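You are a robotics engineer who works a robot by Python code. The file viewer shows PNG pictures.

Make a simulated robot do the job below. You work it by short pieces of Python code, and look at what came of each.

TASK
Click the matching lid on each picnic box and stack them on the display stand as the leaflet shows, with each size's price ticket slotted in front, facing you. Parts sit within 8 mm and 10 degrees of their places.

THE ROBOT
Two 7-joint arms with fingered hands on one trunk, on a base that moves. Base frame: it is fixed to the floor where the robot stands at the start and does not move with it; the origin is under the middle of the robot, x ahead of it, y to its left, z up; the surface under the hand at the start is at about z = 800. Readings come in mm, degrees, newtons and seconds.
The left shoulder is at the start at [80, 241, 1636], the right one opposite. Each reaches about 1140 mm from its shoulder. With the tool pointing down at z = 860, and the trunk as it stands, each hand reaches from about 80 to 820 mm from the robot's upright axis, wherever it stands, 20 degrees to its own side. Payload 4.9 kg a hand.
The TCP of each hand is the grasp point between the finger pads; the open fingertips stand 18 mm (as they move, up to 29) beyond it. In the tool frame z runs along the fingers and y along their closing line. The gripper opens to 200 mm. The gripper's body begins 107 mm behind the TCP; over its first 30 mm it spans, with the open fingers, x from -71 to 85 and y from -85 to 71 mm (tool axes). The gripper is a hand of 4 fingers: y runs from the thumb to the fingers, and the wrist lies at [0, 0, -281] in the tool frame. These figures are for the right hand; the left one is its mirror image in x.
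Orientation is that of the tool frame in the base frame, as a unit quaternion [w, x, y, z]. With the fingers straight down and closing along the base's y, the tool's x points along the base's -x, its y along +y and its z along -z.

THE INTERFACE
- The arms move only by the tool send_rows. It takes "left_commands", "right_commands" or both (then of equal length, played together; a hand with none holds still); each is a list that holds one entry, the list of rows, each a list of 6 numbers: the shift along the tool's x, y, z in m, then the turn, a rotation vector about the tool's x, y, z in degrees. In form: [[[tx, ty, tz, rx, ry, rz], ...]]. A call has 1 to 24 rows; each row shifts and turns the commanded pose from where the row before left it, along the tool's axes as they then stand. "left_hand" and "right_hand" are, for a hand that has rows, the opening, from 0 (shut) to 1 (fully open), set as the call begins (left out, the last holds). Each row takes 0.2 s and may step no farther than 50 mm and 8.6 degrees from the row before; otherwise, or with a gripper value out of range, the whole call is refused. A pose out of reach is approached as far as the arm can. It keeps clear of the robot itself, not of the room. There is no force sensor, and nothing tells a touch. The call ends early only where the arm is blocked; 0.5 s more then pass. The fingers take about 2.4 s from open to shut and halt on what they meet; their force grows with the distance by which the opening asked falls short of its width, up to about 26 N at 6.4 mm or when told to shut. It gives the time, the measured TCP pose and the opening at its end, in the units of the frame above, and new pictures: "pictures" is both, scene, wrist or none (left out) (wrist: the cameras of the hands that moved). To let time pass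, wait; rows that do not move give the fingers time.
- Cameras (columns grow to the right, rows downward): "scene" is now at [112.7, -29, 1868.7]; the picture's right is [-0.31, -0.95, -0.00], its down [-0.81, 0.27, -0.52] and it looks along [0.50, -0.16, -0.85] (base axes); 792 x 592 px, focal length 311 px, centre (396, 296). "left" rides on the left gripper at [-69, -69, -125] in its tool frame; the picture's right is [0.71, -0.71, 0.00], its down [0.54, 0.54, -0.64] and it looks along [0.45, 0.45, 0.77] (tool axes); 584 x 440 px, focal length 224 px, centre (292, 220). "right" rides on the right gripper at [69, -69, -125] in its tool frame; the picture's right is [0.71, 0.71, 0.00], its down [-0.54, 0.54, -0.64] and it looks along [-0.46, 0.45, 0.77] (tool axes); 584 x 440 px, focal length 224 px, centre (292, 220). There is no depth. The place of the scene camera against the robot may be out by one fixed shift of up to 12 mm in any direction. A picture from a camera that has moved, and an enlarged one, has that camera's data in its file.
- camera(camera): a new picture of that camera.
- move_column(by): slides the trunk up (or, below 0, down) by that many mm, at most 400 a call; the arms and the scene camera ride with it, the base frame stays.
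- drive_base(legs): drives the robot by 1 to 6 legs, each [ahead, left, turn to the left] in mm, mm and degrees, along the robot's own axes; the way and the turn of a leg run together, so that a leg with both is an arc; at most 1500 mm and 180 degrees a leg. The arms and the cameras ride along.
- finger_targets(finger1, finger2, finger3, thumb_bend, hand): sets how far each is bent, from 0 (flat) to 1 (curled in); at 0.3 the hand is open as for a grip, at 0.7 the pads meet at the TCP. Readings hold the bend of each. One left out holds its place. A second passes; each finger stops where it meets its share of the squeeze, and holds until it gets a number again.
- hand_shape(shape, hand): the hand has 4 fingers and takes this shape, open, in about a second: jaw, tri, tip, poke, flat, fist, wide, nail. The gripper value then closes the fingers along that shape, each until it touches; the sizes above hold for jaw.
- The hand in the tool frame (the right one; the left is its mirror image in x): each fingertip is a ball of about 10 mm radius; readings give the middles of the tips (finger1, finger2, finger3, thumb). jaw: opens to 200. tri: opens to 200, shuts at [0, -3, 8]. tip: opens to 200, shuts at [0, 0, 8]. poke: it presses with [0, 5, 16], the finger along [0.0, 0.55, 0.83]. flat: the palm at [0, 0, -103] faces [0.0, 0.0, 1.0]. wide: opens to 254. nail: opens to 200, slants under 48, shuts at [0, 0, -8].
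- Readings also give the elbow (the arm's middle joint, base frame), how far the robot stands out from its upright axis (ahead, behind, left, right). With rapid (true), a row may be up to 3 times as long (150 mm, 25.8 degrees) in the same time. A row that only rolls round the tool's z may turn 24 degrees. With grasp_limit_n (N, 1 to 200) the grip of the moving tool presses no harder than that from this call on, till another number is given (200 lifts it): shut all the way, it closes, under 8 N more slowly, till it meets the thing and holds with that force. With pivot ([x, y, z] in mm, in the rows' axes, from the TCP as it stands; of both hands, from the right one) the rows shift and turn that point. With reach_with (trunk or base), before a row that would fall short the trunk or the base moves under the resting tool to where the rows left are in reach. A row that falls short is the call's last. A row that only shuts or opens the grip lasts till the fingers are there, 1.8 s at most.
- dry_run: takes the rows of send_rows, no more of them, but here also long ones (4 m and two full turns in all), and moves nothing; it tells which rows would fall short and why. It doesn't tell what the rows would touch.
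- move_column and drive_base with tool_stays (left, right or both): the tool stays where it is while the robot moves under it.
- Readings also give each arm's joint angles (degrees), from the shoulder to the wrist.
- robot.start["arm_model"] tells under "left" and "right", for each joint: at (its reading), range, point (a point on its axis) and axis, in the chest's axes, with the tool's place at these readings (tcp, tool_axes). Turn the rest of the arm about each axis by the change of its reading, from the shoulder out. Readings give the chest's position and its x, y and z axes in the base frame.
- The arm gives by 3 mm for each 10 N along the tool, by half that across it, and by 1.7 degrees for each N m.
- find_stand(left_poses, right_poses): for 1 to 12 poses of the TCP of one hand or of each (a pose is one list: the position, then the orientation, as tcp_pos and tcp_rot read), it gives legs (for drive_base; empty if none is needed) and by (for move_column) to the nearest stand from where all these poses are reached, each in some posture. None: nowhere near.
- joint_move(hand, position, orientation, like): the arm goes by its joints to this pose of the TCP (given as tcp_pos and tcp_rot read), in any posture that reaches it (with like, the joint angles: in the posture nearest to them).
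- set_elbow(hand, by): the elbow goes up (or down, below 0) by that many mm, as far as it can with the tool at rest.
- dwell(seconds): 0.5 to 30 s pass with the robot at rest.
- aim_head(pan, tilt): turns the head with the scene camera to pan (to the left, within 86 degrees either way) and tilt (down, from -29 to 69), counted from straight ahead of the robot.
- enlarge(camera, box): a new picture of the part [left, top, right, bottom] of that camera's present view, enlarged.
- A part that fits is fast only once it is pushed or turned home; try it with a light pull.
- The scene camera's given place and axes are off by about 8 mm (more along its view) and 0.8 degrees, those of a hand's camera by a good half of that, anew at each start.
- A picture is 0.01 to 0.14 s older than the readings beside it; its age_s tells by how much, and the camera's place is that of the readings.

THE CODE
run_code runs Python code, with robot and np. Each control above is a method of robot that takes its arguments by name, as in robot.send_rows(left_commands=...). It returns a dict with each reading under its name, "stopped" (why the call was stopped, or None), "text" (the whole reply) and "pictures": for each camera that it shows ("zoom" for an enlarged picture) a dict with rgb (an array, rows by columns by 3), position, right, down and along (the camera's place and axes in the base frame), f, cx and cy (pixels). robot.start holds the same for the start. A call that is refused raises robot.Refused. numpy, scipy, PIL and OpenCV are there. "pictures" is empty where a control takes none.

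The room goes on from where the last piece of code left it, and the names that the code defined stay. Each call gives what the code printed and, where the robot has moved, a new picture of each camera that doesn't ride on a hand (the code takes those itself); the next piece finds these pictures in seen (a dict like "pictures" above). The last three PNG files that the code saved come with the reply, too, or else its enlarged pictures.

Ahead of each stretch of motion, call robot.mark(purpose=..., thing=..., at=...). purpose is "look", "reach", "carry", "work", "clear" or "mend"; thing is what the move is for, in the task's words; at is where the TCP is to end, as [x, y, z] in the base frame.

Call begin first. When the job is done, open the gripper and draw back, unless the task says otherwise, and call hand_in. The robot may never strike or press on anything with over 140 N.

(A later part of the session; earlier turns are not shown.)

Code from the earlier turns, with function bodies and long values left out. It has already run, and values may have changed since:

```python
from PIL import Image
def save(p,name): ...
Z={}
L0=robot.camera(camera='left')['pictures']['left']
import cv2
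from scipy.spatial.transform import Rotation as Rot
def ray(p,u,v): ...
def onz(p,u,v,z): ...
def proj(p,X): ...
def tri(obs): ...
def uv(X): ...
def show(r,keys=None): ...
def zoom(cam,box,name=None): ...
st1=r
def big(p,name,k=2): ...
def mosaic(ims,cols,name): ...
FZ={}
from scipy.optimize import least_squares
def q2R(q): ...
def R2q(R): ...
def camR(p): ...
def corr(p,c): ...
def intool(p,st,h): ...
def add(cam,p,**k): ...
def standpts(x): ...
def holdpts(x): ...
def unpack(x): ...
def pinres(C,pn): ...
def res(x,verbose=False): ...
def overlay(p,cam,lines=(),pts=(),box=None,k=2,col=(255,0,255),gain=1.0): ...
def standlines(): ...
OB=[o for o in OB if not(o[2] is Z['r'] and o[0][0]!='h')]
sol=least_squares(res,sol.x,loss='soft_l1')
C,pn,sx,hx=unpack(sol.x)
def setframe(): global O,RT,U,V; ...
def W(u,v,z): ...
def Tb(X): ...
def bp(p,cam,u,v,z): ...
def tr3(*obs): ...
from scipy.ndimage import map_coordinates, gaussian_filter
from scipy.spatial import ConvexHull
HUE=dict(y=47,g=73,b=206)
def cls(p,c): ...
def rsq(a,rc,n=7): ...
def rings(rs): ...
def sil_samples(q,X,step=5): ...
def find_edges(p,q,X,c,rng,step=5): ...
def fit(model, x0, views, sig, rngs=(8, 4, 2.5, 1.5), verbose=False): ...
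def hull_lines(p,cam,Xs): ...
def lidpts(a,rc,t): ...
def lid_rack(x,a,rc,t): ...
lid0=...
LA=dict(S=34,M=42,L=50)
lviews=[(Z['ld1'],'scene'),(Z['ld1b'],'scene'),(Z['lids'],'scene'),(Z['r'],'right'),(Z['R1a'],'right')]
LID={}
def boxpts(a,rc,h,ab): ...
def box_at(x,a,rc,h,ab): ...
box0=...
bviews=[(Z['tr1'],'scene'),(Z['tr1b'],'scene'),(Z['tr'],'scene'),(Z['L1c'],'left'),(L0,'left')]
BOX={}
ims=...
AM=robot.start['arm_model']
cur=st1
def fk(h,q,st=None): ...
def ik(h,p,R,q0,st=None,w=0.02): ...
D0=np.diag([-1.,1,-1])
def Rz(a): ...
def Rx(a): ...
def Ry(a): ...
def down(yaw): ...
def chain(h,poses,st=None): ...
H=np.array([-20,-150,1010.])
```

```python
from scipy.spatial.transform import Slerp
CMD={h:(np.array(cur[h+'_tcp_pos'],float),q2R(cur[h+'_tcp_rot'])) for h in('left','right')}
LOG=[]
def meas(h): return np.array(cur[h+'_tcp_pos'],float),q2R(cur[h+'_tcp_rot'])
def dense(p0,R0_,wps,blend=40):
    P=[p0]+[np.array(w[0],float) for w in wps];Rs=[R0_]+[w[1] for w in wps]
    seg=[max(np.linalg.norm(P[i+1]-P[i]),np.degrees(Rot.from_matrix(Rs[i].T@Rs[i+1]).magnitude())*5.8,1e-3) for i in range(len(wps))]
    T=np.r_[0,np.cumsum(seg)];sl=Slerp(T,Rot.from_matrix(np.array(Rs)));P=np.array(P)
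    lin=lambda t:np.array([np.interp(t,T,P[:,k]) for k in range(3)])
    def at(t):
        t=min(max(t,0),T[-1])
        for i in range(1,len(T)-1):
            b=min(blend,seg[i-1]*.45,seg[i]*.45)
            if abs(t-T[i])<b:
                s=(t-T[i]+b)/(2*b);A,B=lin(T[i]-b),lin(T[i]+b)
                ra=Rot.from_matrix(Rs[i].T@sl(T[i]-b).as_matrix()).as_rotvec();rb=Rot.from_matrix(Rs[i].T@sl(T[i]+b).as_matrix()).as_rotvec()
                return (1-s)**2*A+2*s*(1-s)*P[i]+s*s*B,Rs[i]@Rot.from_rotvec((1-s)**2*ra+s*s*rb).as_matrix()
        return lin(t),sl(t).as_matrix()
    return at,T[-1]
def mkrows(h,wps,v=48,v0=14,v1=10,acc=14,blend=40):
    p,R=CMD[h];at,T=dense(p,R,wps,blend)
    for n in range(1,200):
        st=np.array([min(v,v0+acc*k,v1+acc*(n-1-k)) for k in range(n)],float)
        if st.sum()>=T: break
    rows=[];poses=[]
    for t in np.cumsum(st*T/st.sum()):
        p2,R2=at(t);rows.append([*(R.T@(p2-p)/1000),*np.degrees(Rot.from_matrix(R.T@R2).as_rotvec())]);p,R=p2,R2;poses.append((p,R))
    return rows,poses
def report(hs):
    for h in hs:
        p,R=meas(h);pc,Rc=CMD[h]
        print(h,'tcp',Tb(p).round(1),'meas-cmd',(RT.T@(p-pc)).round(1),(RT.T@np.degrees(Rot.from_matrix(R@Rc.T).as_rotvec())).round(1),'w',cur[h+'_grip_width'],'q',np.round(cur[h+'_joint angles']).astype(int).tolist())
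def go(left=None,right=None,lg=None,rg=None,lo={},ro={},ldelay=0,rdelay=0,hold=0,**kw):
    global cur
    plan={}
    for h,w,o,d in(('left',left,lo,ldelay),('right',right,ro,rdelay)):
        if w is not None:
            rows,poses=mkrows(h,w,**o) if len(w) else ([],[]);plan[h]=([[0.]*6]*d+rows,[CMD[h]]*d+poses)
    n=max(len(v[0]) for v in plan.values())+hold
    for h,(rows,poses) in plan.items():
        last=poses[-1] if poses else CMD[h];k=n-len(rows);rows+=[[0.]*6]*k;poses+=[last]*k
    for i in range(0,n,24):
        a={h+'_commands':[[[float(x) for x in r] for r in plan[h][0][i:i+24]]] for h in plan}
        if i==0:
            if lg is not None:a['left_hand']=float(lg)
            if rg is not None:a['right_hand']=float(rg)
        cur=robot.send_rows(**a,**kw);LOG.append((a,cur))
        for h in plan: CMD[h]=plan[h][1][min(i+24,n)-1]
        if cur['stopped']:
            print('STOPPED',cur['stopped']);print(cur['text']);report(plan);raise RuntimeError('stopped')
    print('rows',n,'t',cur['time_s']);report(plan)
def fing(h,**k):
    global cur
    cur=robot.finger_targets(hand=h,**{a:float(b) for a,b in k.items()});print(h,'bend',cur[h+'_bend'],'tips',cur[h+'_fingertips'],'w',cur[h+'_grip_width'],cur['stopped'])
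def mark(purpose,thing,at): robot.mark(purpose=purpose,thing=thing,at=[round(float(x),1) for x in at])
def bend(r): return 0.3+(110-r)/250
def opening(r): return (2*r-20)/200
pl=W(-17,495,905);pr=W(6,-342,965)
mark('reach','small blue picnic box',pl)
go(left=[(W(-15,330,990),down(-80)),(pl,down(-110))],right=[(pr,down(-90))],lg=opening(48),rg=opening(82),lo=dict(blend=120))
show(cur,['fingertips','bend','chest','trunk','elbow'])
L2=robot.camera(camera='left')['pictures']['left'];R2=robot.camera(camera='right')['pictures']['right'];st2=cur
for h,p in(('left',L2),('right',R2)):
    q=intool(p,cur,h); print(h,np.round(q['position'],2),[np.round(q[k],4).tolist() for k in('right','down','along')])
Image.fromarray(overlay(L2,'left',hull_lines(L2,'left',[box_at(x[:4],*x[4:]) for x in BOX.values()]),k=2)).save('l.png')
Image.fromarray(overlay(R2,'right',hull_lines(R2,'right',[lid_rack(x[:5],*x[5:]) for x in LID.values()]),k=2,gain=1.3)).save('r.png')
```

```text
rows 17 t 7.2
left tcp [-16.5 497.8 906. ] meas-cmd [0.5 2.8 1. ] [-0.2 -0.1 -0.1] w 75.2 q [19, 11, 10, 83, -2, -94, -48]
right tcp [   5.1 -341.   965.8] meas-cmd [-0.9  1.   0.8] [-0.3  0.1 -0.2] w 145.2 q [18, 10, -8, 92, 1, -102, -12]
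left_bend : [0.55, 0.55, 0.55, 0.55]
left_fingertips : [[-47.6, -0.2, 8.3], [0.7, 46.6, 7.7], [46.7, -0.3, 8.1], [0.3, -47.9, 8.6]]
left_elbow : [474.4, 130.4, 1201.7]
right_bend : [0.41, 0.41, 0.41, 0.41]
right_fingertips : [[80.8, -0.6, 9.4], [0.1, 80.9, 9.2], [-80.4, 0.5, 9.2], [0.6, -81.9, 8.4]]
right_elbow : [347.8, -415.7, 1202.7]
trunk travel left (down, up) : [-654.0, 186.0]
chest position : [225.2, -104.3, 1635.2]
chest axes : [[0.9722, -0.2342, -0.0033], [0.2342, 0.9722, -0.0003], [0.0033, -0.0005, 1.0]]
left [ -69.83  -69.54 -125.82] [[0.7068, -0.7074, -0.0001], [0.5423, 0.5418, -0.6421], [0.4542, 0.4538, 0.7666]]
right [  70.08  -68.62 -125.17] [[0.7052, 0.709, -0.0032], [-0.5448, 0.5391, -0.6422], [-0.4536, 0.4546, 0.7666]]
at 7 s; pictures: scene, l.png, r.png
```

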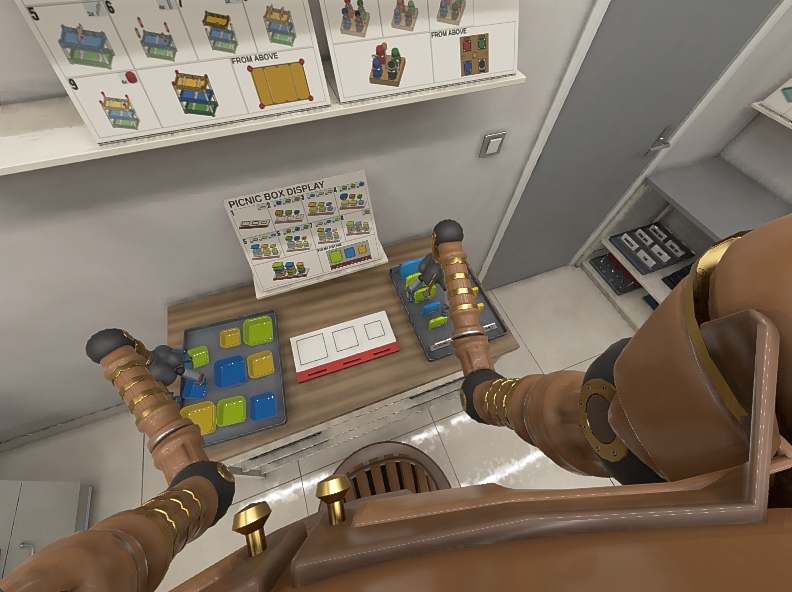

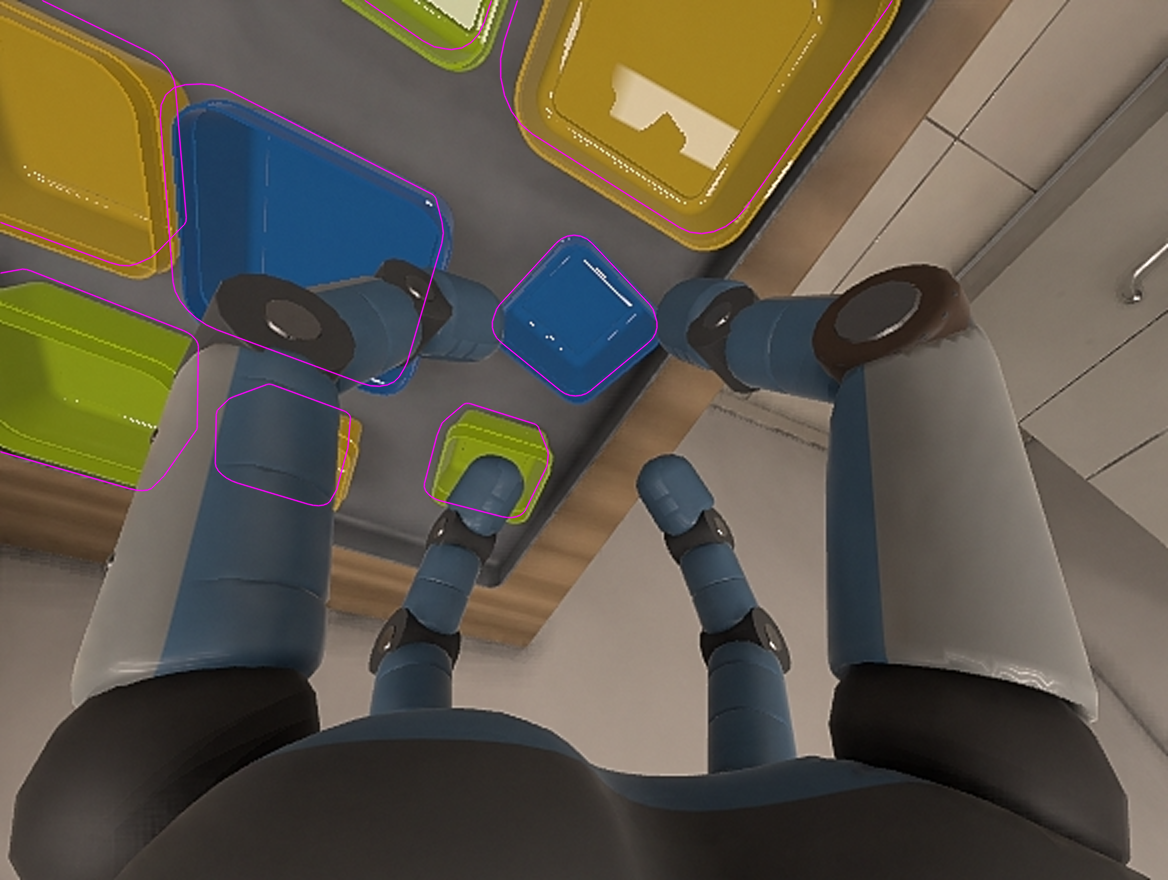

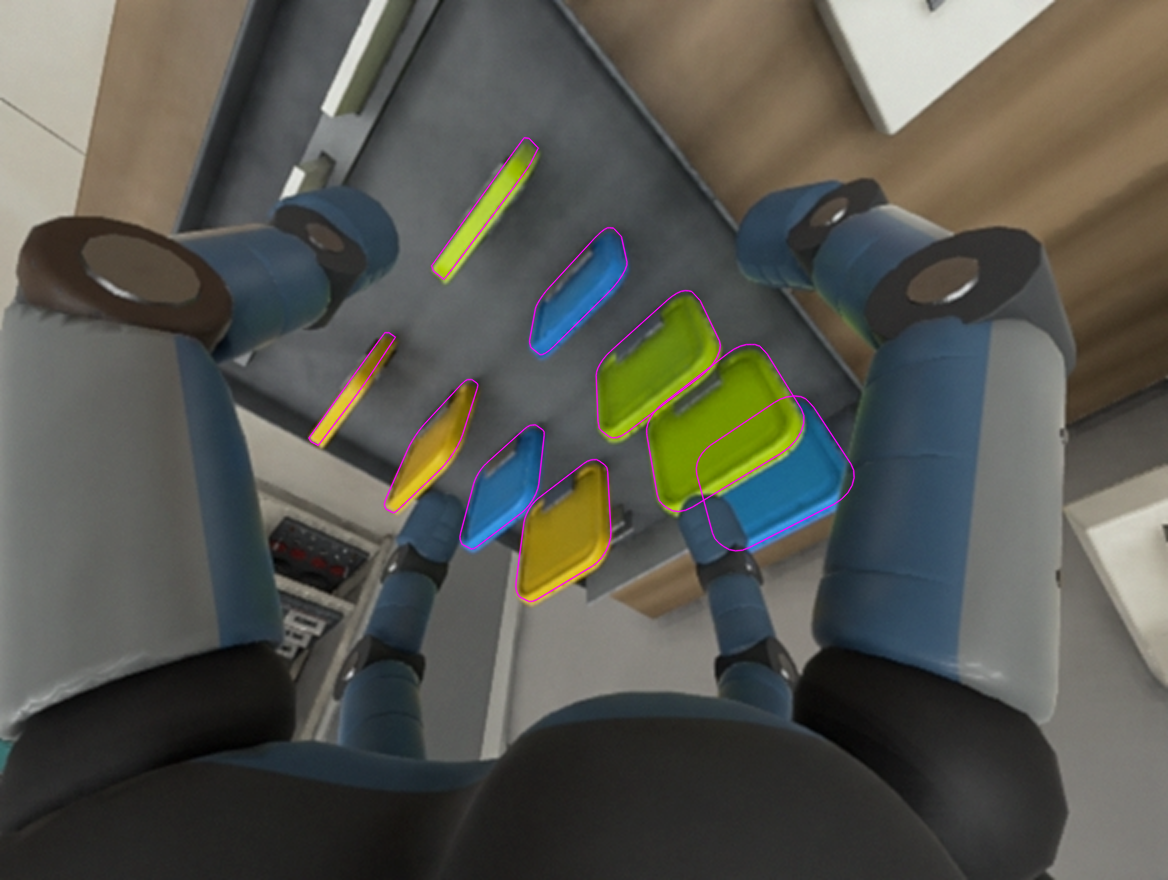

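```python
def camtool(h):
    s=-1 if h=='left' else 1
    al=np.array([-s*0.4541,0.4541,0.7666]);al/=np.linalg.norm(al);rt=np.array([1,s,0])/np.sqrt(2)
    return np.array([s*69.4,-69.2,-125.4]),np.c_[rt,np.cross(al,rt),al]
def toolfrom(p,h):
    t,M=camtool(h);R=camR(p)@M.T;return np.array(p['position'])-R@t,R
def intool2(p,h):
    t,M=camtool(h);q=dict(p);q['position']=t;q['right'],q['down'],q['along']=M.T;return q
def pinpos(p,h,u,v,d,w):
    q=corr(intool2(p,h),C[h]);d=np.array([*d,0.]);s=np.array([-d[1],d[0],0]);s=s*np.sign(s@q['position'])
    o,r_=ray(q,u,v);X=o+r_*(w-o@s)/(r_@s);return round(X@d,1),round(X[2],1)
print(pinpos(L2,'left',211,146.5,(-1,0),10),pinpos(L2,'left',146.5,159.5,(-1,0),10.9),pinpos(R2,'right',415,104.5,(1,0),10),pinpos(R2,'right',471,139,(1,0),10.9))
Z['L2a']=zoom('left',[190,90,390,280],'L2a');Z['L2b']=zoom('left',[0,0,250,200],'L2b');Z['L2c']=zoom('left',[160,0,460,140])
Z['R2a']=zoom('right',[200,55,380,230]);Z['R2b']=zoom('right',[145,150,345,310]);Z['R2c']=zoom('right',[280,130,440,290])
Z['tr2a']=zoom('scene',[170,305,302,404]);Z['tr2b']=zoom('scene',[170,355,302,454]);Z['st2']=zoom('scene',[280,298,412,397],'st2')
```

```text
(np.float64(62.0), np.float64(-16.6)) (np.float64(75.7), np.float64(-53.7)) (np.float64(93.1), np.float64(-15.4)) (np.float64(92.5), np.float64(-57.9))
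at 7 s; pictures: L2a.png, L2b.png, st2.png
```

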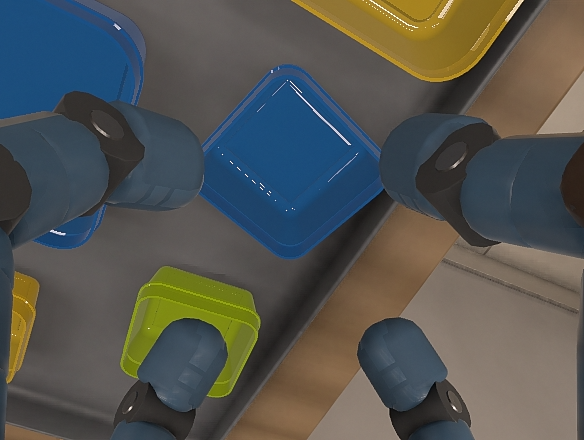

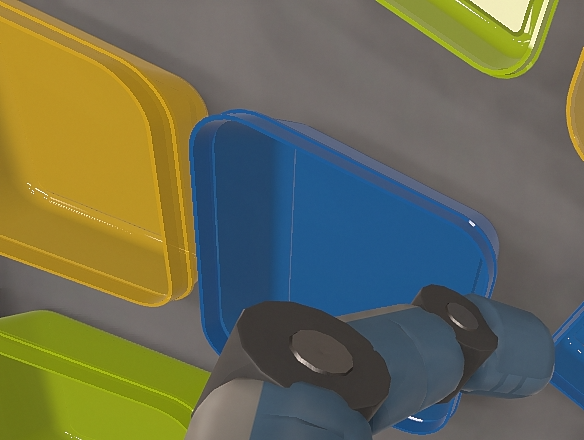

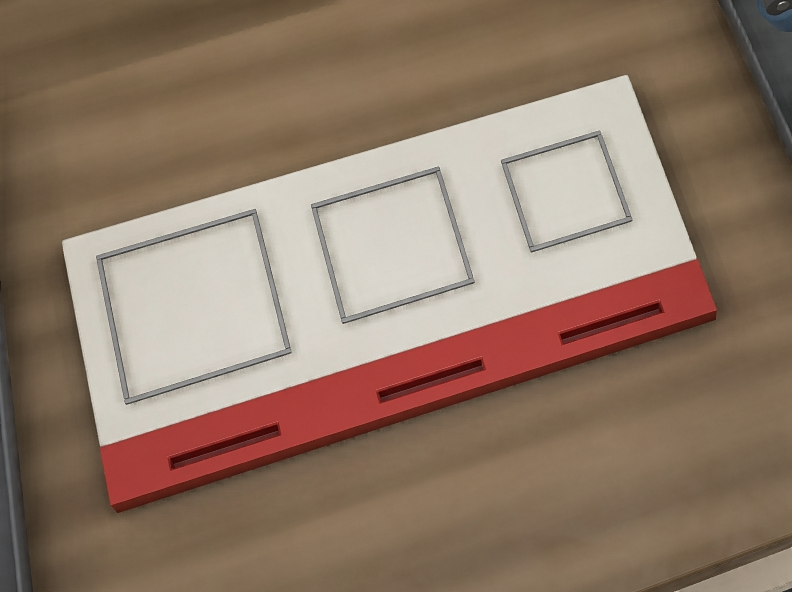

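```python
FT={h:[intool2(p,h) for p in FZ[h]] for h in FZ}
add('scene',Z['st2'],br=(628,75),bl=(62,240),wl=(100,446),fl=(111,505),fr=(717,311),wr=(696,259),sbl=(501,160),sbr=(600,130),sfr=(632,218),sfl=(531,250),mbl=(311,205),mbr=(439,167),mfr=(474,281),mfl=(342,321),lbl=(96,256),lbr=(256,209),lfr=(291,351),lfl=(125,402))
add('right',R2,br=(891/2,134/2))
OB=[o for o in OB if not(o[0][0]=='h' and o[1]=='left')]
def boxpts(a,rc,h,ab):
    rb=max(5,rc-(a-ab)); return rings([(a,rc,0),(a,rc,-8),(ab,rb,-h+3),(ab-2,rb-2,-h)])
bn=list(BOX);ln=list(LID);SZ='SML'
bviews=[(Z['tr2a'],'scene'),(Z['tr2b'],'scene'),(Z['tr1'],'scene'),(Z['tr'],'scene'),(Z['L1c'],'left'),(L0,'left'),(Z['L2a'],'left'),(Z['L2b'],'left'),(Z['L2c'],'left'),(L2,'left')]
lviews=[(Z['ld1'],'scene'),(Z['lids'],'scene'),(Z['r'],'right'),(Z['R1a'],'right'),(Z['R2a'],'right'),(Z['R2b'],'right'),(Z['R2c'],'right')]
def gun(x):
    d={};i=44;d['bp']=x[i:i+27].reshape(9,3);i+=27;d['bs']=x[i:i+12].reshape(3,4);i+=12;d['lp']=x[i:i+27].reshape(9,3);i+=27;d['ls']=x[i:i+6].reshape(3,2);i+=6;d['t'],d['zb'],d['zl']=x[i:i+3];return d
def gobjs(x):
    d=gun(x);out=[]
    for n,(u,v,yw) in zip(bn,d['bp']):
        s=d['bs'][SZ.index(n[1])];out.append((n[0],box_at([u,v,d['zb']+s[2],yw],*s),'b'))
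    for n,(u,v,yw) in zip(ln,d['lp']):
        a,rc=d['ls'][SZ.index(n[1])];out.append((n[0],lid_rack([u,v,d['zl']+a,yw,0],a,rc,d['t']),'l'))
    return out
gx=np.r_[sol.x,np.array([BOX[n][[0,1,3]] for n in bn]).ravel(),[31.5,12,32,26,39.5,14,36,34,47.5,17,42,41],np.array([LID[n][[0,1,3]] for n in ln]).ravel(),[34.5,14,42.5,17,50.5,20],8,807,807]
def gfit(gx,rngs):
    global C,pn,sx,hx
    for rg in rngs:
        C=unpack(gx)[0];E=[]
        for oi,(c,X,kind) in enumerate(gobjs(gx)):
            for p,cam in (bviews if kind=='b' else lviews):
                q=corr(p,C[cam]);dist=(X.mean(0)-q['position'])@q['along']
                if ((X-q['position'])@q['along']).min()<20: continue
                mmpx=dist/q['f'];e=find_edges(p,q,X,c,max(3,rg/mmpx),step=max(3,5/mmpx))
                if len(e)>3: E.append((oi,p,cam,mmpx,*[np.array(v) for v in zip(*e)]))
        g0=gx.copy()
        def f(x):
            M=gobjs(x);Cc=unpack(x)[0];out=[res(x[:44])];Q={}
            for oi,p,cam,mmpx,i,j,t,n,e in E:
                if id(p) not in Q: Q[id(p)]=corr(p,Cc[cam])
                uvp=proj(Q[id(p)],M[oi][1]);out.append((((uvp[i]*(1-t[:,None])+uvp[j]*t[:,None])-e)*n).sum(1)*mmpx/1.5)
            return np.concatenate(out+[(x-g0)[44:]/10])
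        s=least_squares(f,gx,loss='soft_l1',f_scale=0.7,max_nfev=12);gx=s.x
        print(rg,len(s.fun),np.median(np.abs(s.fun)))
    C,pn,sx,hx=unpack(gx);return gx
gx=gfit(gx,(9,5,3,2));G=gun(gx)
print(C,pn,sx,hx,sep='\n');print(dict(zip(bn,G['bp'])),G['bs'],dict(zip(ln,G['lp'])),G['ls'],G['t'],G['zb'],G['zl'],sep='\n')
ob=gobjs(gx)
mosaic([overlay(p,c,hull_lines(p,c,[o[1] for o in ob[:9]]),k=1) for p,c in [bviews[i] for i in(1,4,6,7)]],2,'o1')
res(gx[:44],True);print();print(np.array(pinres(C,pn)))
```

```text
9 5595 0.3407718326605533
5 5514 0.27967641721926784
3 5362 0.24182575975746967
2 5193 0.21965046898778529
{'scene': array([ 6.75, -2.67,  3.15, -0.15,  0.8 , -0.97]), 'left': array([0.09, 1.06, 1.2 , 0.12, 0.4 , 0.18]), 'right': array([ 4.84,  1.17,  0.04, -0.17, -0.11, -0.34])}
[[106.34 -21.72  10.03]
 [ 92.66 -60.78  11.  ]]
[ 796.49 -252.37  -11.97  820.49  179.59   65.45  103.69   68.16 -118.09   -7.95  113.04   32.05   40.05   48.17]
[ 582.47 -637.63  -10.65  818.27  134.72    9.09]
{'yL': array([-120.97,  488.58,   -3.84]), 'gM': array([-126.16,  391.51,   -4.99]), 'bS': array([-14.58, 496.42, -20.05]), 'gS': array([ 95.94, 488.39,   3.05]), 'yS': array([134.07, 377.69,  -3.77]), 'bL': array([  4.15, 384.49,  -1.56]), 'gL': array([126.93, 279.04,  -4.74]), 'yM': array([ -1.62, 286.42,  -0.41]), 'bM': array([-144.86,  295.91,   -3.59])}
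[[30.75  8.45 33.13 25.67]
 [39.29 13.24 37.46 33.2 ]
 [46.67 15.36 42.94 39.42]]
{'gS': array([ -54.22, -344.66,    1.19]), 'bS': array([   7.7 , -343.16,    1.22]), 'gM': array([  69.26, -341.48,    1.23]), 'gL': array([ 130.67, -340.02,    1.36]), 'bL': array([ 192.58, -338.3 ,    1.36]), 'yS': array([ -50.6 , -494.34,    1.19]), 'yM': array([  11.21, -492.74,    1.29]), 'bM': array([  72.94, -490.93,    1.27]), 'yL': array([ 134.45, -489.17,    1.39])}
[[34.04 12.97]
 [42.07 16.23]
 [50.17 19.91]]
8.718015522740973
804.8682700161105
809.2823896133756
br scene [-0.49  0.04]; fr scene [-0.65  0.99]; sbl scene [-0.63  0.97]; sbr scene [-0.72  0.33]; sfr scene [-0.4   1.18]; sfl scene [-0.06  1.47]; mbl scene [-0.39  0.75]; mbr scene [-0.97  0.26]; mfr scene [-0.83  1.1 ]; lbr scene [-1.1  0.2]; lfr scene [-1.08  0.96]; wr scene [-0.61  0.38]; br scene [ 0.64 -0.42]; fr scene [ 0.26 -0.46]; wr scene [ 0.48 -0.85]; sbl scene [-0.49 -0.58]; sbr scene [-0.11 -0.97]; sfr scene [ 0.47 -0.25]; sfl scene [-0.15  0.59]; mbl scene [-0.   -0.68]; mfl scene [-0.55  0.44]; mfr scene [ 0.25 -0.15]; lfr scene [ 0.22 -0.36]; fr left [0.2 0.6]; wr left [0.41 0.37]; sbr left [0.19 0.14]; sbl left [ 0.65 -0.95]; sfl left [ 0.39 -0.73]; sfr left [-0.41  0.23]; mbr left [ 0.19 -0.06]; mfr left [ 0.08 -0.37]; bl left [0.1  0.31]; wl left [-0.23  0.28]; fl left [-0.43  0.34]; mbr left [-0.25  0.15]; mbl left [ 0.02 -0.46]; mfl left [ 0.27 -0.68]; mfr left [0.04 0.08]; lbr left [-0.23 -0.05]; lbl left [-0.31 -0.09]; lfl left [0.56 0.1 ]; lfr left [-0.09  0.08]; fl left [-1.58 -0.66]; hbl scene [-0.31 -0.34]; hfl scene [0.55 0.71]; hfr scene [-0.31  1.58]; hbr scene [ 0.45 -0.44]; hbl scene [ 0.66 -0.12]; hfl scene [-0.    1.45]; hfr scene [-0.14  0.24]; hfr right [0.04 1.92]; hbr right [-0.09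 -0.58]; hfl right [1.06 3.75]; hfr right [-0.84  0.52]; hbr right [ 0.11 -0.47]; hfl right [-0.73  2.2 ]; br right [0.05 0.12]; wr right [-0.43  1.32]; fr right [0.41 0.92]; sbr right [-0.13  0.12]; sfr right [-0.49  0.94]; sfl right [-0.66  0.99]; sbl right [-0.88  0.13]; mbr right [-0.63  0.52]; mfr right [0.   0.95]; mfl right [-0.34  1.43]; br scene [ 0.12 -0.54]; bl scene [0.15 0.19]; wl scene [0.51 0.07]; fl scene [0.55 0.1 ]; fr scene [-0.18 -0.28]; wr scene [ 0.63 -0.6 ]; sbl scene [ 0.4  -0.33]; sbr scene [0.08 0.04]; sfr scene [0.06 0.61]; sfl scene [0.15 0.11]; mbl scene [ 0.4  -0.65]; mbr scene [-0.1  -0.55]; mfr scene [-0.01 -0.11]; mfl scene [0.47 0.33]; lbl scene [ 0.6  -0.52]; lbr scene [-0.15 -0.54]; lfr scene [0.09 0.05]; lfl scene [0.62 0.34]; br right [ 1.   -0.66]; 
[ 1.21 -0.34  2.78 -0.11 -0.42  0.65  0.4  -0.02  1.02  0.54  0.81  0.59 -0.22 -0.14  0.94 -0.65 -0.08  0.18 -0.49 -0.06  2.6  -0.94  0.73  0.1  -0.08 -1.67
  0.07 -0.36  1.06  2.04  0.06  0.5 ]
at 7 s; pictures: o1.png
```

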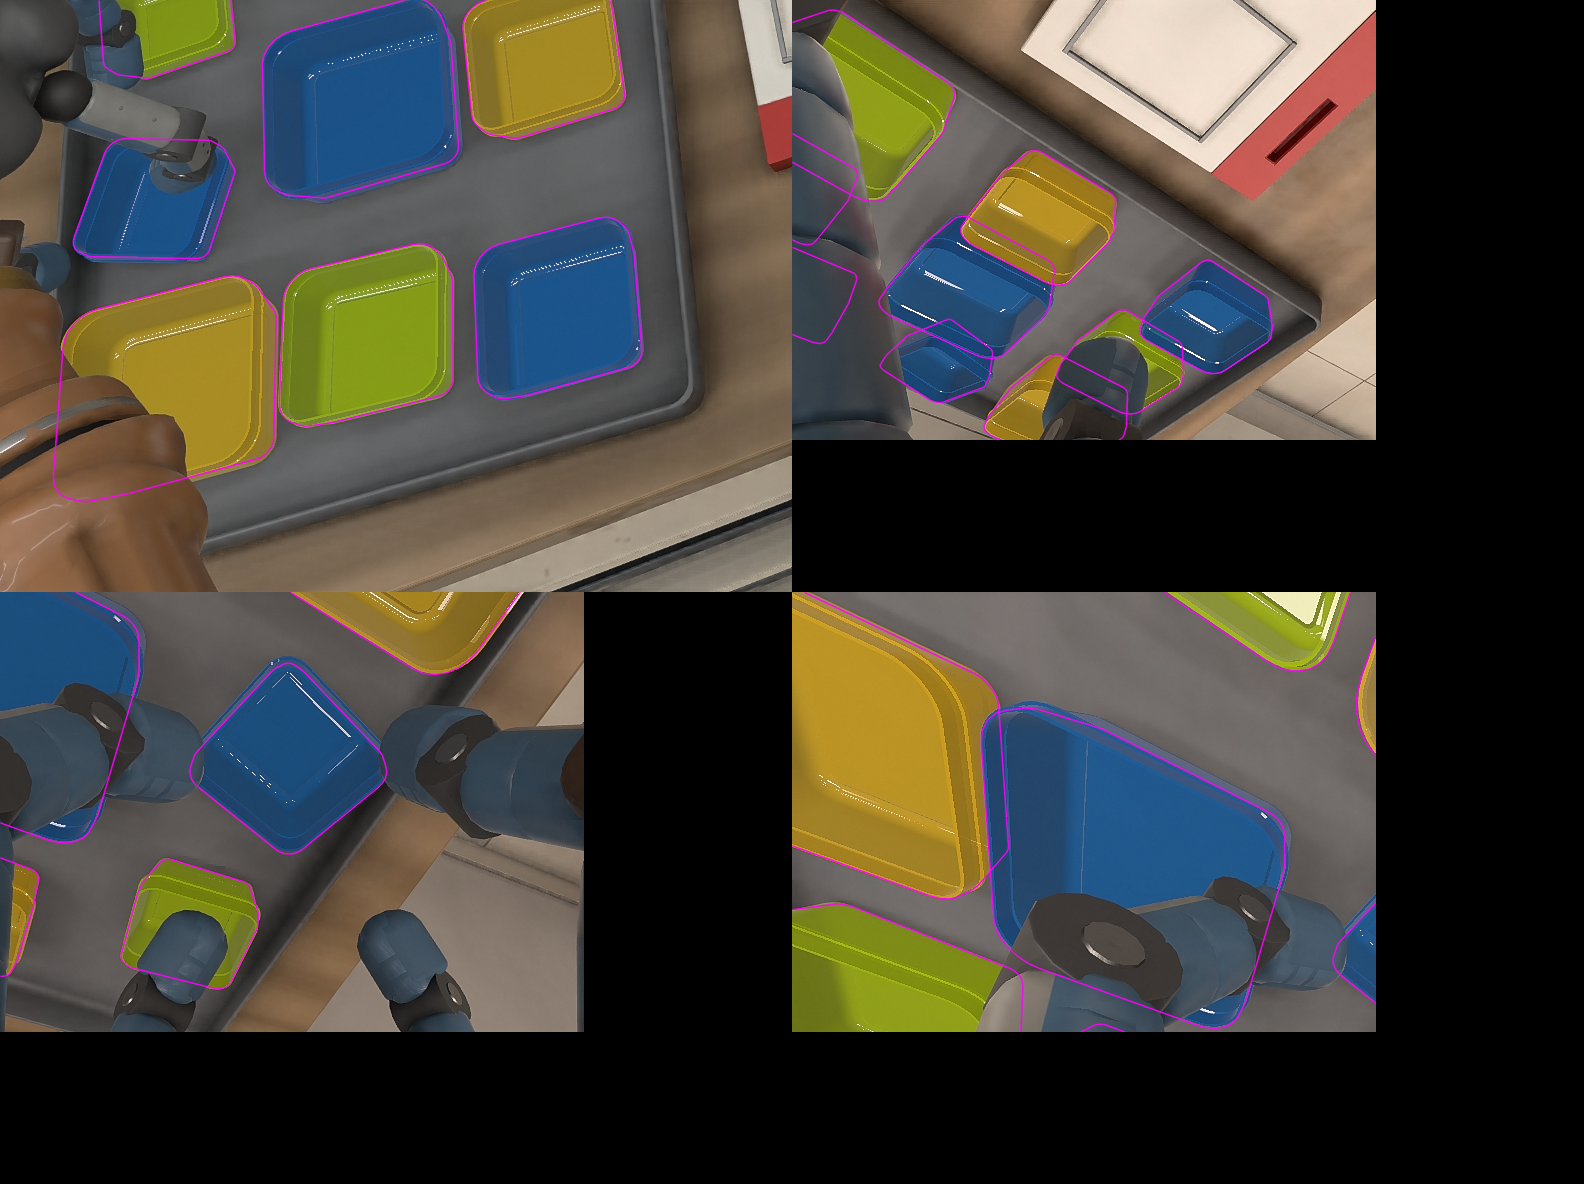

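```python
def cls(p,c):
    key='mm'+c
    if key not in p:
        hsv=cv2.cvtColor(gaussian_filter(p['rgb'].astype(np.float32)/255,(0.6,0.6,0)),cv2.COLOR_RGB2HSV)
        h0,hw,s0=dict(y=(47,13,.55),g=(73,14,.55),b=(206,14,.6),Y=(45,11,.42),G=(70,14,.35),B=(214,22,.28))[c]
        p[key]=np.exp(-((hsv[...,0]-h0)/hw)**4)*np.clip((hsv[...,1]-s0+0.1)/0.2,0,1)
    return p[key]
def gobjs(x):
    d=gun(x);out=[]
    for n,(u,v,yw) in zip(bn,d['bp']):
        s=d['bs'][SZ.index(n[1])];out.append((n[0].upper(),box_at([u,v,d['zb']+s[2],yw],*s),'b'))
    for n,(u,v,yw) in zip(ln,d['lp']):
        a,rc=d['ls'][SZ.index(n[1])];out.append((n[0],lid_rack([u,v,d['zl']+a,yw,0],a,rc,d['t']),'l'))
    return out
gx=gfit(gx,(5,3,2,1.5));G=gun(gx)
def gprint():
    print(C,pn,sx,hx,sep='\n');print({k:v.round(1).tolist() for k,v in zip(bn,G['bp'])},G['bs'],{k:v.round(1).tolist() for k,v in zip(ln,G['lp'])},G['ls'],G['t'],G['zb'],G['zl'],sep='\n')
gprint()
ob=gobjs(gx)
mosaic([overlay(p,c,hull_lines(p,c,[o[1] for o in ob[:9]]),k=1) for p,c in [bviews[i] for i in(8,4,6,7)]],2,'o1')
print(np.array(pinres(C,pn)))
```

```text
5 5687 0.19259377522431576
3 5545 0.18097368501055353
2 5517 0.18116888937328732
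1.5 5505 0.18131969920021587
{'scene': array([ 5.67, -1.28,  3.37, -0.09,  0.83, -0.98]), 'left': array([-0.81,  0.68,  0.87,  0.02,  0.5 ,  0.24]), 'right': array([ 4.93,  0.8 ,  0.11, -0.21, -0.1 , -0.35])}
[[106.43 -21.39  10.06]
 [ 92.99 -60.48  10.98]]
[ 796.45 -252.05  -11.96  820.39  179.58   65.45  103.74   68.2  -118.05   -7.95  113.05   32.07   40.07   48.17]
[ 582.55 -637.34  -10.65  817.89  134.82    9.09]
{'yL': [-121.1, 488.6, -3.8], 'gM': [-126.4, 391.2, -5.4], 'bS': [-16.7, 495.3, -20.0], 'gS': [95.0, 487.6, 2.7], 'yS': [132.9, 377.0, -3.6], 'bL': [3.4, 384.2, -1.8], 'gL': [127.5, 279.3, -4.5], 'yM': [-2.1, 286.5, -0.2], 'bM': [-145.4, 295.9, -3.6]}
[[31.85 11.12 31.66 26.41]
 [39.46 13.38 35.82 34.29]
 [47.32 16.54 40.08 42.15]]
{'gS': [-54.2, -344.3, 1.2], 'bS': [7.7, -342.9, 1.2], 'gM': [69.3, -341.2, 1.3], 'gL': [130.7, -339.8, 1.4], 'bL': [192.7, -338.0, 1.4], 'yS': [-50.6, -494.1, 1.1], 'yM': [11.2, -492.5, 1.3], 'bM': [73.0, -490.7, 1.3], 'yL': [134.5, -488.9, 1.4]}
[[34.02 12.83]
 [42.08 16.26]
 [50.22 20.01]]
8.688802263590915
806.8349144602693
809.0692940890317
[ 3.38  0.21  4.62  0.08  0.26  1.25  0.68  0.    2.93  0.03  2.87  0.21  0.52 -1.33  1.98 -1.77 -0.27  0.35 -0.67 -0.08  2.28 -0.69  1.1   0.06 -0.34 -1.75
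 -0.32 -0.17  0.66  2.02 -0.17  0.72]
at 7 s; pictures: o1.png
```

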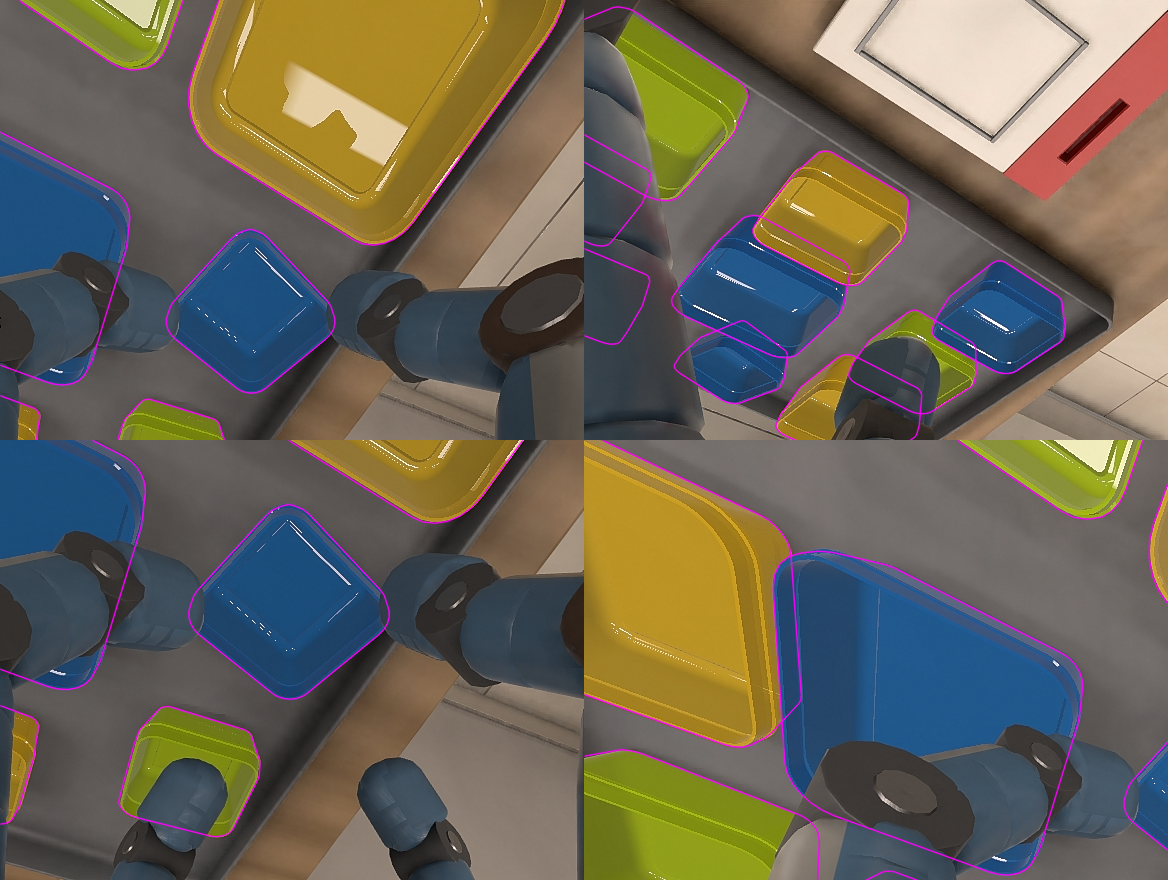

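```python
def skey(p): return tuple(np.round(p['position'],1))
def allviews(): return [(o[2],o[1]) for o in OB]+bviews+lviews
STN=sorted({skey(p) for p,c in allviews()});print(STN)
NG=len(gx);SO={}
_corr0=corr
def corr(p,c):
    o=SO.get(skey(p)); return _corr0(p,c if o is None else c+o)
def gfit(gx,rngs):
    global C,pn,sx,hx
    def setso(x):
        for k,o in zip(STN,x[NG:].reshape(-1,6)): SO[k]=o
    for rg in rngs:
        C=unpack(gx)[0];E=[];setso(gx)
        for oi,(c,X,kind) in enumerate(gobjs(gx)):
            for p,cam in (bviews if kind=='b' else lviews):
                q=corr(p,C[cam]);dist=(X.mean(0)-q['position'])@q['along']
                if ((X-q['position'])@q['along']).min()<20: continue
                mmpx=dist/q['f'];e=find_edges(p,q,X,c,max(3,rg/mmpx),step=max(3,5/mmpx))
                if len(e)>3: E.append((oi,p,cam,mmpx,*[np.array(v) for v in zip(*e)]))
        g0=gx.copy()
        def f(x):
            setso(x);M=gobjs(x);Cc=unpack(x)[0];out=[res(x[:44])];Q={};e_=[]
            for oi,p,cam,mmpx,i,j,t,n,e in E:
                if id(p) not in Q: Q[id(p)]=corr(p,Cc[cam])
                uvp=proj(Q[id(p)],M[oi][1]);e_.append((((uvp[i]*(1-t[:,None])+uvp[j]*t[:,None])-e)*n).sum(1)*mmpx)
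            e_=np.concatenate(e_);e_=e_/np.sqrt(1+np.abs(e_)/0.7)/2.5;out[0]=out[0]/np.sqrt(1+np.abs(out[0])/3)
            return np.concatenate(out+[e_,(x-g0)[44:NG]/10,(x[NG:].reshape(-1,6)/[.7,.7,.7,.08,.08,.08]).ravel()])
        s=least_squares(f,gx,max_nfev=8);gx=s.x;setso(gx)
        print(rg,len(s.fun),s.cost)
    C,pn,sx,hx=unpack(gx);return gx
gx=np.r_[gx,np.zeros(6*len(STN))]
gx=gfit(gx,(3,2));G=gun(gx);gprint();print(SO);print(np.array(pinres(C,pn)))
for h,p in(('left',L2),('right',R2)): print(h,Tb(toolfrom(p,h)[0]),Tb(cur[h+'_tcp_pos']),Tb(CMD[h][0]))
```

```text
[(np.float64(112.7), np.float64(-29.0), np.float64(1868.7)), (np.float64(323.5), np.float64(-154.0), np.float64(1868.8)), (np.float64(323.8), np.float64(-159.7), np.float64(1868.6)), (np.float64(415.1), np.float64(-723.3), np.float64(1153.9)), (np.float64(456.1), np.float64(-903.9), np.float64(1153.5)), (np.float64(655.6), np.float64(-123.3), np.float64(1203.3)), (np.float64(676.2), np.float64(-502.9), np.float64(1090.7)), (np.float64(783.6), np.float64(217.1), np.float64(1031.9)), (np.float64(830.2), np.float64(-379.1), np.float64(1202.7))]
3 5593 52.46208291003642
2 5559 47.49107658140953
{'scene': array([ 5.96,  3.65,  1.39,  0.13,  0.81, -0.94]), 'left': array([0.73, 0.55, 1.55, 0.02, 0.27, 0.17]), 'right': array([ 4.86,  0.99, -0.3 , -0.12, -0.03, -0.16])}
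[[106.44 -21.34  10.13]
 [ 93.05 -60.41  10.92]]
[ 796.2  -251.83  -11.98  820.29  179.51   65.63  103.75   68.28 -118.03   -7.92  113.07   32.07   40.07   48.15]
[ 582.18 -637.44  -10.66  816.86  134.92    9.09]
{'yL': [-121.5, 489.6, -3.7], 'gM': [-126.6, 391.8, -5.5], 'bS': [-16.9, 495.9, -20.0], 'gS': [95.1, 488.3, 2.9], 'yS': [133.0, 377.6, -3.4], 'bL': [3.3, 384.7, -1.9], 'gL': [127.9, 279.8, -4.5], 'yM': [-2.0, 286.9, -0.3], 'bM': [-145.5, 296.2, -3.5]}
[[31.78 10.87 32.08 26.27]
 [39.41 13.18 35.94 34.4 ]
 [47.46 16.69 40.15 42.35]]
{'gS': [-54.4, -344.3, 1.3], 'bS': [7.7, -342.8, 1.3], 'gM': [69.7, -341.3, 1.2], 'gL': [131.5, -339.8, 1.2], 'bL': [193.6, -338.3, 1.3], 'yS': [-50.9, -494.2, 1.4], 'yM': [11.2, -492.8, 1.3], 'bM': [73.2, -491.3, 1.3], 'yL': [135.1, -489.7, 1.2]}
[[34.27 13.42]
 [42.24 16.37]
 [50.3  19.86]]
8.675280494554826
806.4047597439629
807.8743724283753
{(np.float64(112.7), np.float64(-29.0), np.float64(1868.7)): array([-0.12,  0.19, -0.26, -0.04, -0.02, -0.02]), (np.float64(323.5), np.float64(-154.0), np.float64(1868.8)): array([ 0.1 , -0.07,  0.04,  0.02,  0.02,  0.02]), (np.float64(323.8), np.float64(-159.7), np.float64(1868.6)): array([ 0.07, -0.09,  0.23,  0.02,  0.01, -0.01]), (np.float64(415.1), np.float64(-723.3), np.float64(1153.9)): array([ 0.15,  0.48,  0.15, -0.05,  0.01,  0.  ]), (np.float64(456.1), np.float64(-903.9), np.float64(1153.5)): array([-0.52, -0.28,  0.11,  0.02, -0.06,  0.02]), (np.float64(655.6), np.float64(-123.3), np.float64(1203.3)): array([-0.02, -0.1 , -0.17,  0.01, -0.  ,  0.01]), (np.float64(676.2), np.float64(-502.9), np.float64(1090.7)): array([-0.12, -0.2 , -0.28,  0.01, -0.01, -0.03]), (np.float64(783.6), np.float64(217.1), np.float64(1031.9)): array([-0.05,  0.08, -0.04,  0.  , -0.01,  0.04]), (np.float64(830.2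), np.float64(-379.1), np.float64(1202.7)): array([ 0.1 ,  0.06,  0.22,  0.01,  0.04, -0.02])}
[-0.11 -0.51  0.38 -0.24 -0.78  0.07  0.48 -0.08  0.25  0.23 -0.04  0.72 -0.35 -0.11  0.49 -0.07  0.07  1.27 -0.56  0.04  0.59 -0.63 -0.09 -0.18 -0.17 -1.13
  0.4   0.23  0.42  1.12 -0.42 -0.33]
left [-17.04 497.58 906.42] [-16.55 497.82 906.  ] [-17. 495. 905.]
right [   5.79 -340.19  965.56] [   5.11 -340.96  965.8 ] [   6. -342.  965.]
at 7 s; pictures: none, as the robot has not moved
```

```python
BS={s:G['bs'][i] for i,s in enumerate(SZ)};LS={s:G['ls'][i] for i,s in enumerate(SZ)}
BP={n:G['bp'][i].copy() for i,n in enumerate(bn)};LP={n:G['lp'][i].copy() for i,n in enumerate(ln)}
ZB,ZL,LT=G['zb'],G['zl'],G['t']
P_=standpts(sx);SC={s:Tb(np.mean([P_[s.lower()+k] for k in('bl','br','fl','fr')],0)) for s in SZ};SYAW=sx[2]+11.87;ZS=sx[3];print(SC,SYAW,ZS)
def pic(h): return robot.camera(camera=h)['pictures'][h]
def sync(h,p=None,set=True):
    p=p or pic(h);t,R=toolfrom(p,h);d=RT.T@(t-CMD[h][0]);a=RT.T@np.degrees(Rot.from_matrix(R@CMD[h][1].T).as_rotvec())
    print(h,'true',Tb(t).round(1),'true-cmd',d.round(1),a.round(2))
    if set: CMD[h]=(t,R)
    return p
sync('left',L2);sync('right',R2)
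n='bS';u,v,yw=BP[n];zt=ZB+BS['S'][2]+1
mark('reach','small blue picnic box',W(u,v,zt))
fing('left',finger1=.69,finger3=.69)
go(left=[(W(u,v,zt+30),down(-90+yw)),(W(u,v,zt),down(-90+yw))],lo=dict(v=22,v1=6,acc=8,blend=12))
p=sync('left',set=False)
Z['g']=zoom('left',[170,60,410,290]);save(Z['g'],'g.png')
```

```text
{'S': array([   2.51, -117.6 ,  822.29]), 'M': array([  2.73,  -7.5 , 822.29]), 'L': array([  2.98, 113.49, 822.29])} -0.11368906098308074 820.2872228021863
left true [-17.  497.6 906.4] true-cmd [-0.   2.6  1.4] [-0.25 -0.06 -0.11]
right true [   5.8 -340.2  965.6] true-cmd [-0.2  1.8  0.6] [-0.21 -0.   -0.3 ]
left bend [0.62, 0.55, 0.63, 0.55] tips [[-25.3, -0.3, 11.5], [0.7, 46.6, 7.7], [26.2, 0.5, 10.9], [0.3, -47.9, 8.6]] w 39.9 None
rows 5 t 10.0
left tcp [-15.9 495.9 852.2] meas-cmd [ 0.9 -0.  12.7] [ 0.5 -0.4 -0.2] w 33.0 q [19, 12, 10, 74, -2, -85, -47]
left true [-16.1 496.5 852.9] true-cmd [ 0.8  0.5 13.4] [ 0.51 -0.33 -0.13]
at 10 s; pictures: scene, g.png
```

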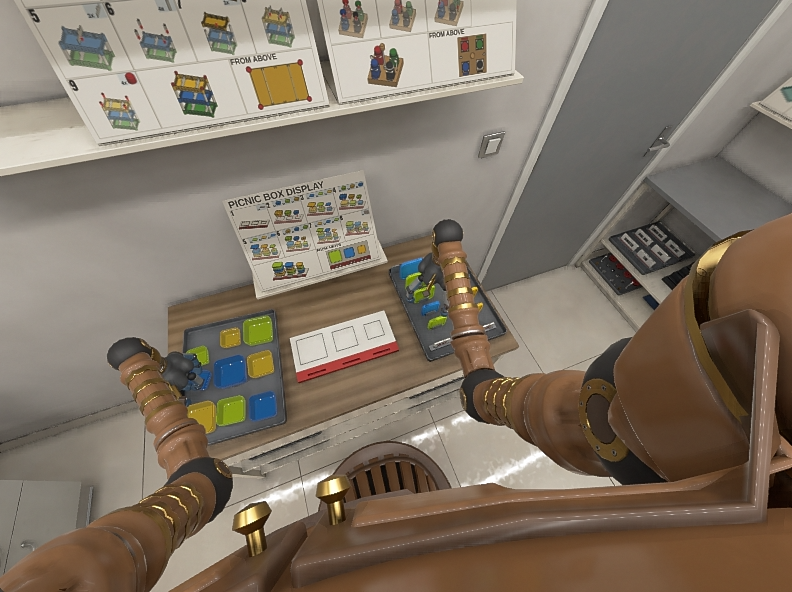

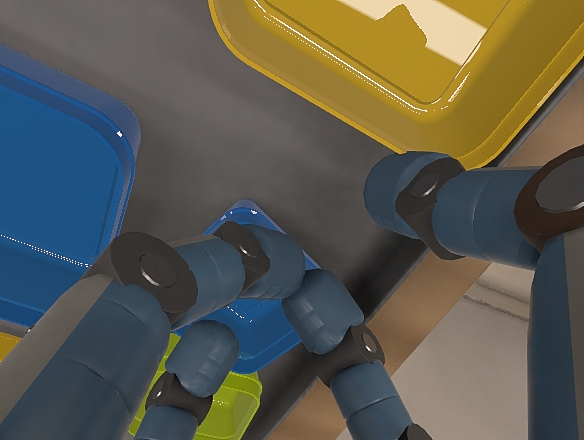

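```python
show(cur,['left_bend','left_fingertips','left_grip'])
mark('mend','small blue picnic box',W(u,v,862))
go(left=[(W(u,v,862),down(-90+yw))],lo=dict(v=22))
show(cur,['left_bend','left_fingertips','left_grip'])
p=sync('left',set=False)
Z['g']=zoom('left',[170,60,410,290]);Image.fromarray(overlay(Z['g'],'left',hull_lines(Z['g'],'left',[o[1] for o in gobjs(gx)[:9]]),k=2)).save('g.png')
```

```text
left_grip_width : 33.0
left_bend : [0.71, 0.55, 0.71, 0.55]
left_fingertips : [[-8.4, -1.0, 4.9], [0.7, 46.6, 7.7], [6.9, -0.8, 4.4], [0.3, -47.9, 8.6]]
rows 2 t 10.9
left tcp [-16.8 494.9 861.4] meas-cmd [ 0.1 -1.  -0.6] [ 0.2 -0.3 -0.2] w 32.3 q [19, 11, 10, 77, -2, -87, -47]
left_grip_width : 32.3
left_bend : [0.67, 0.55, 0.67, 0.55]
left_fingertips : [[-15.0, -3.1, 9.6], [0.7, 46.6, 7.7], [16.0, -3.3, 9.5], [0.3, -47.9, 8.6]]
left true [-16.3 495.5 863.1] true-cmd [ 0.6 -0.4  1.1] [ 0.28 -0.13 -0.21]
at 11 s; pictures: scene, g.png
```

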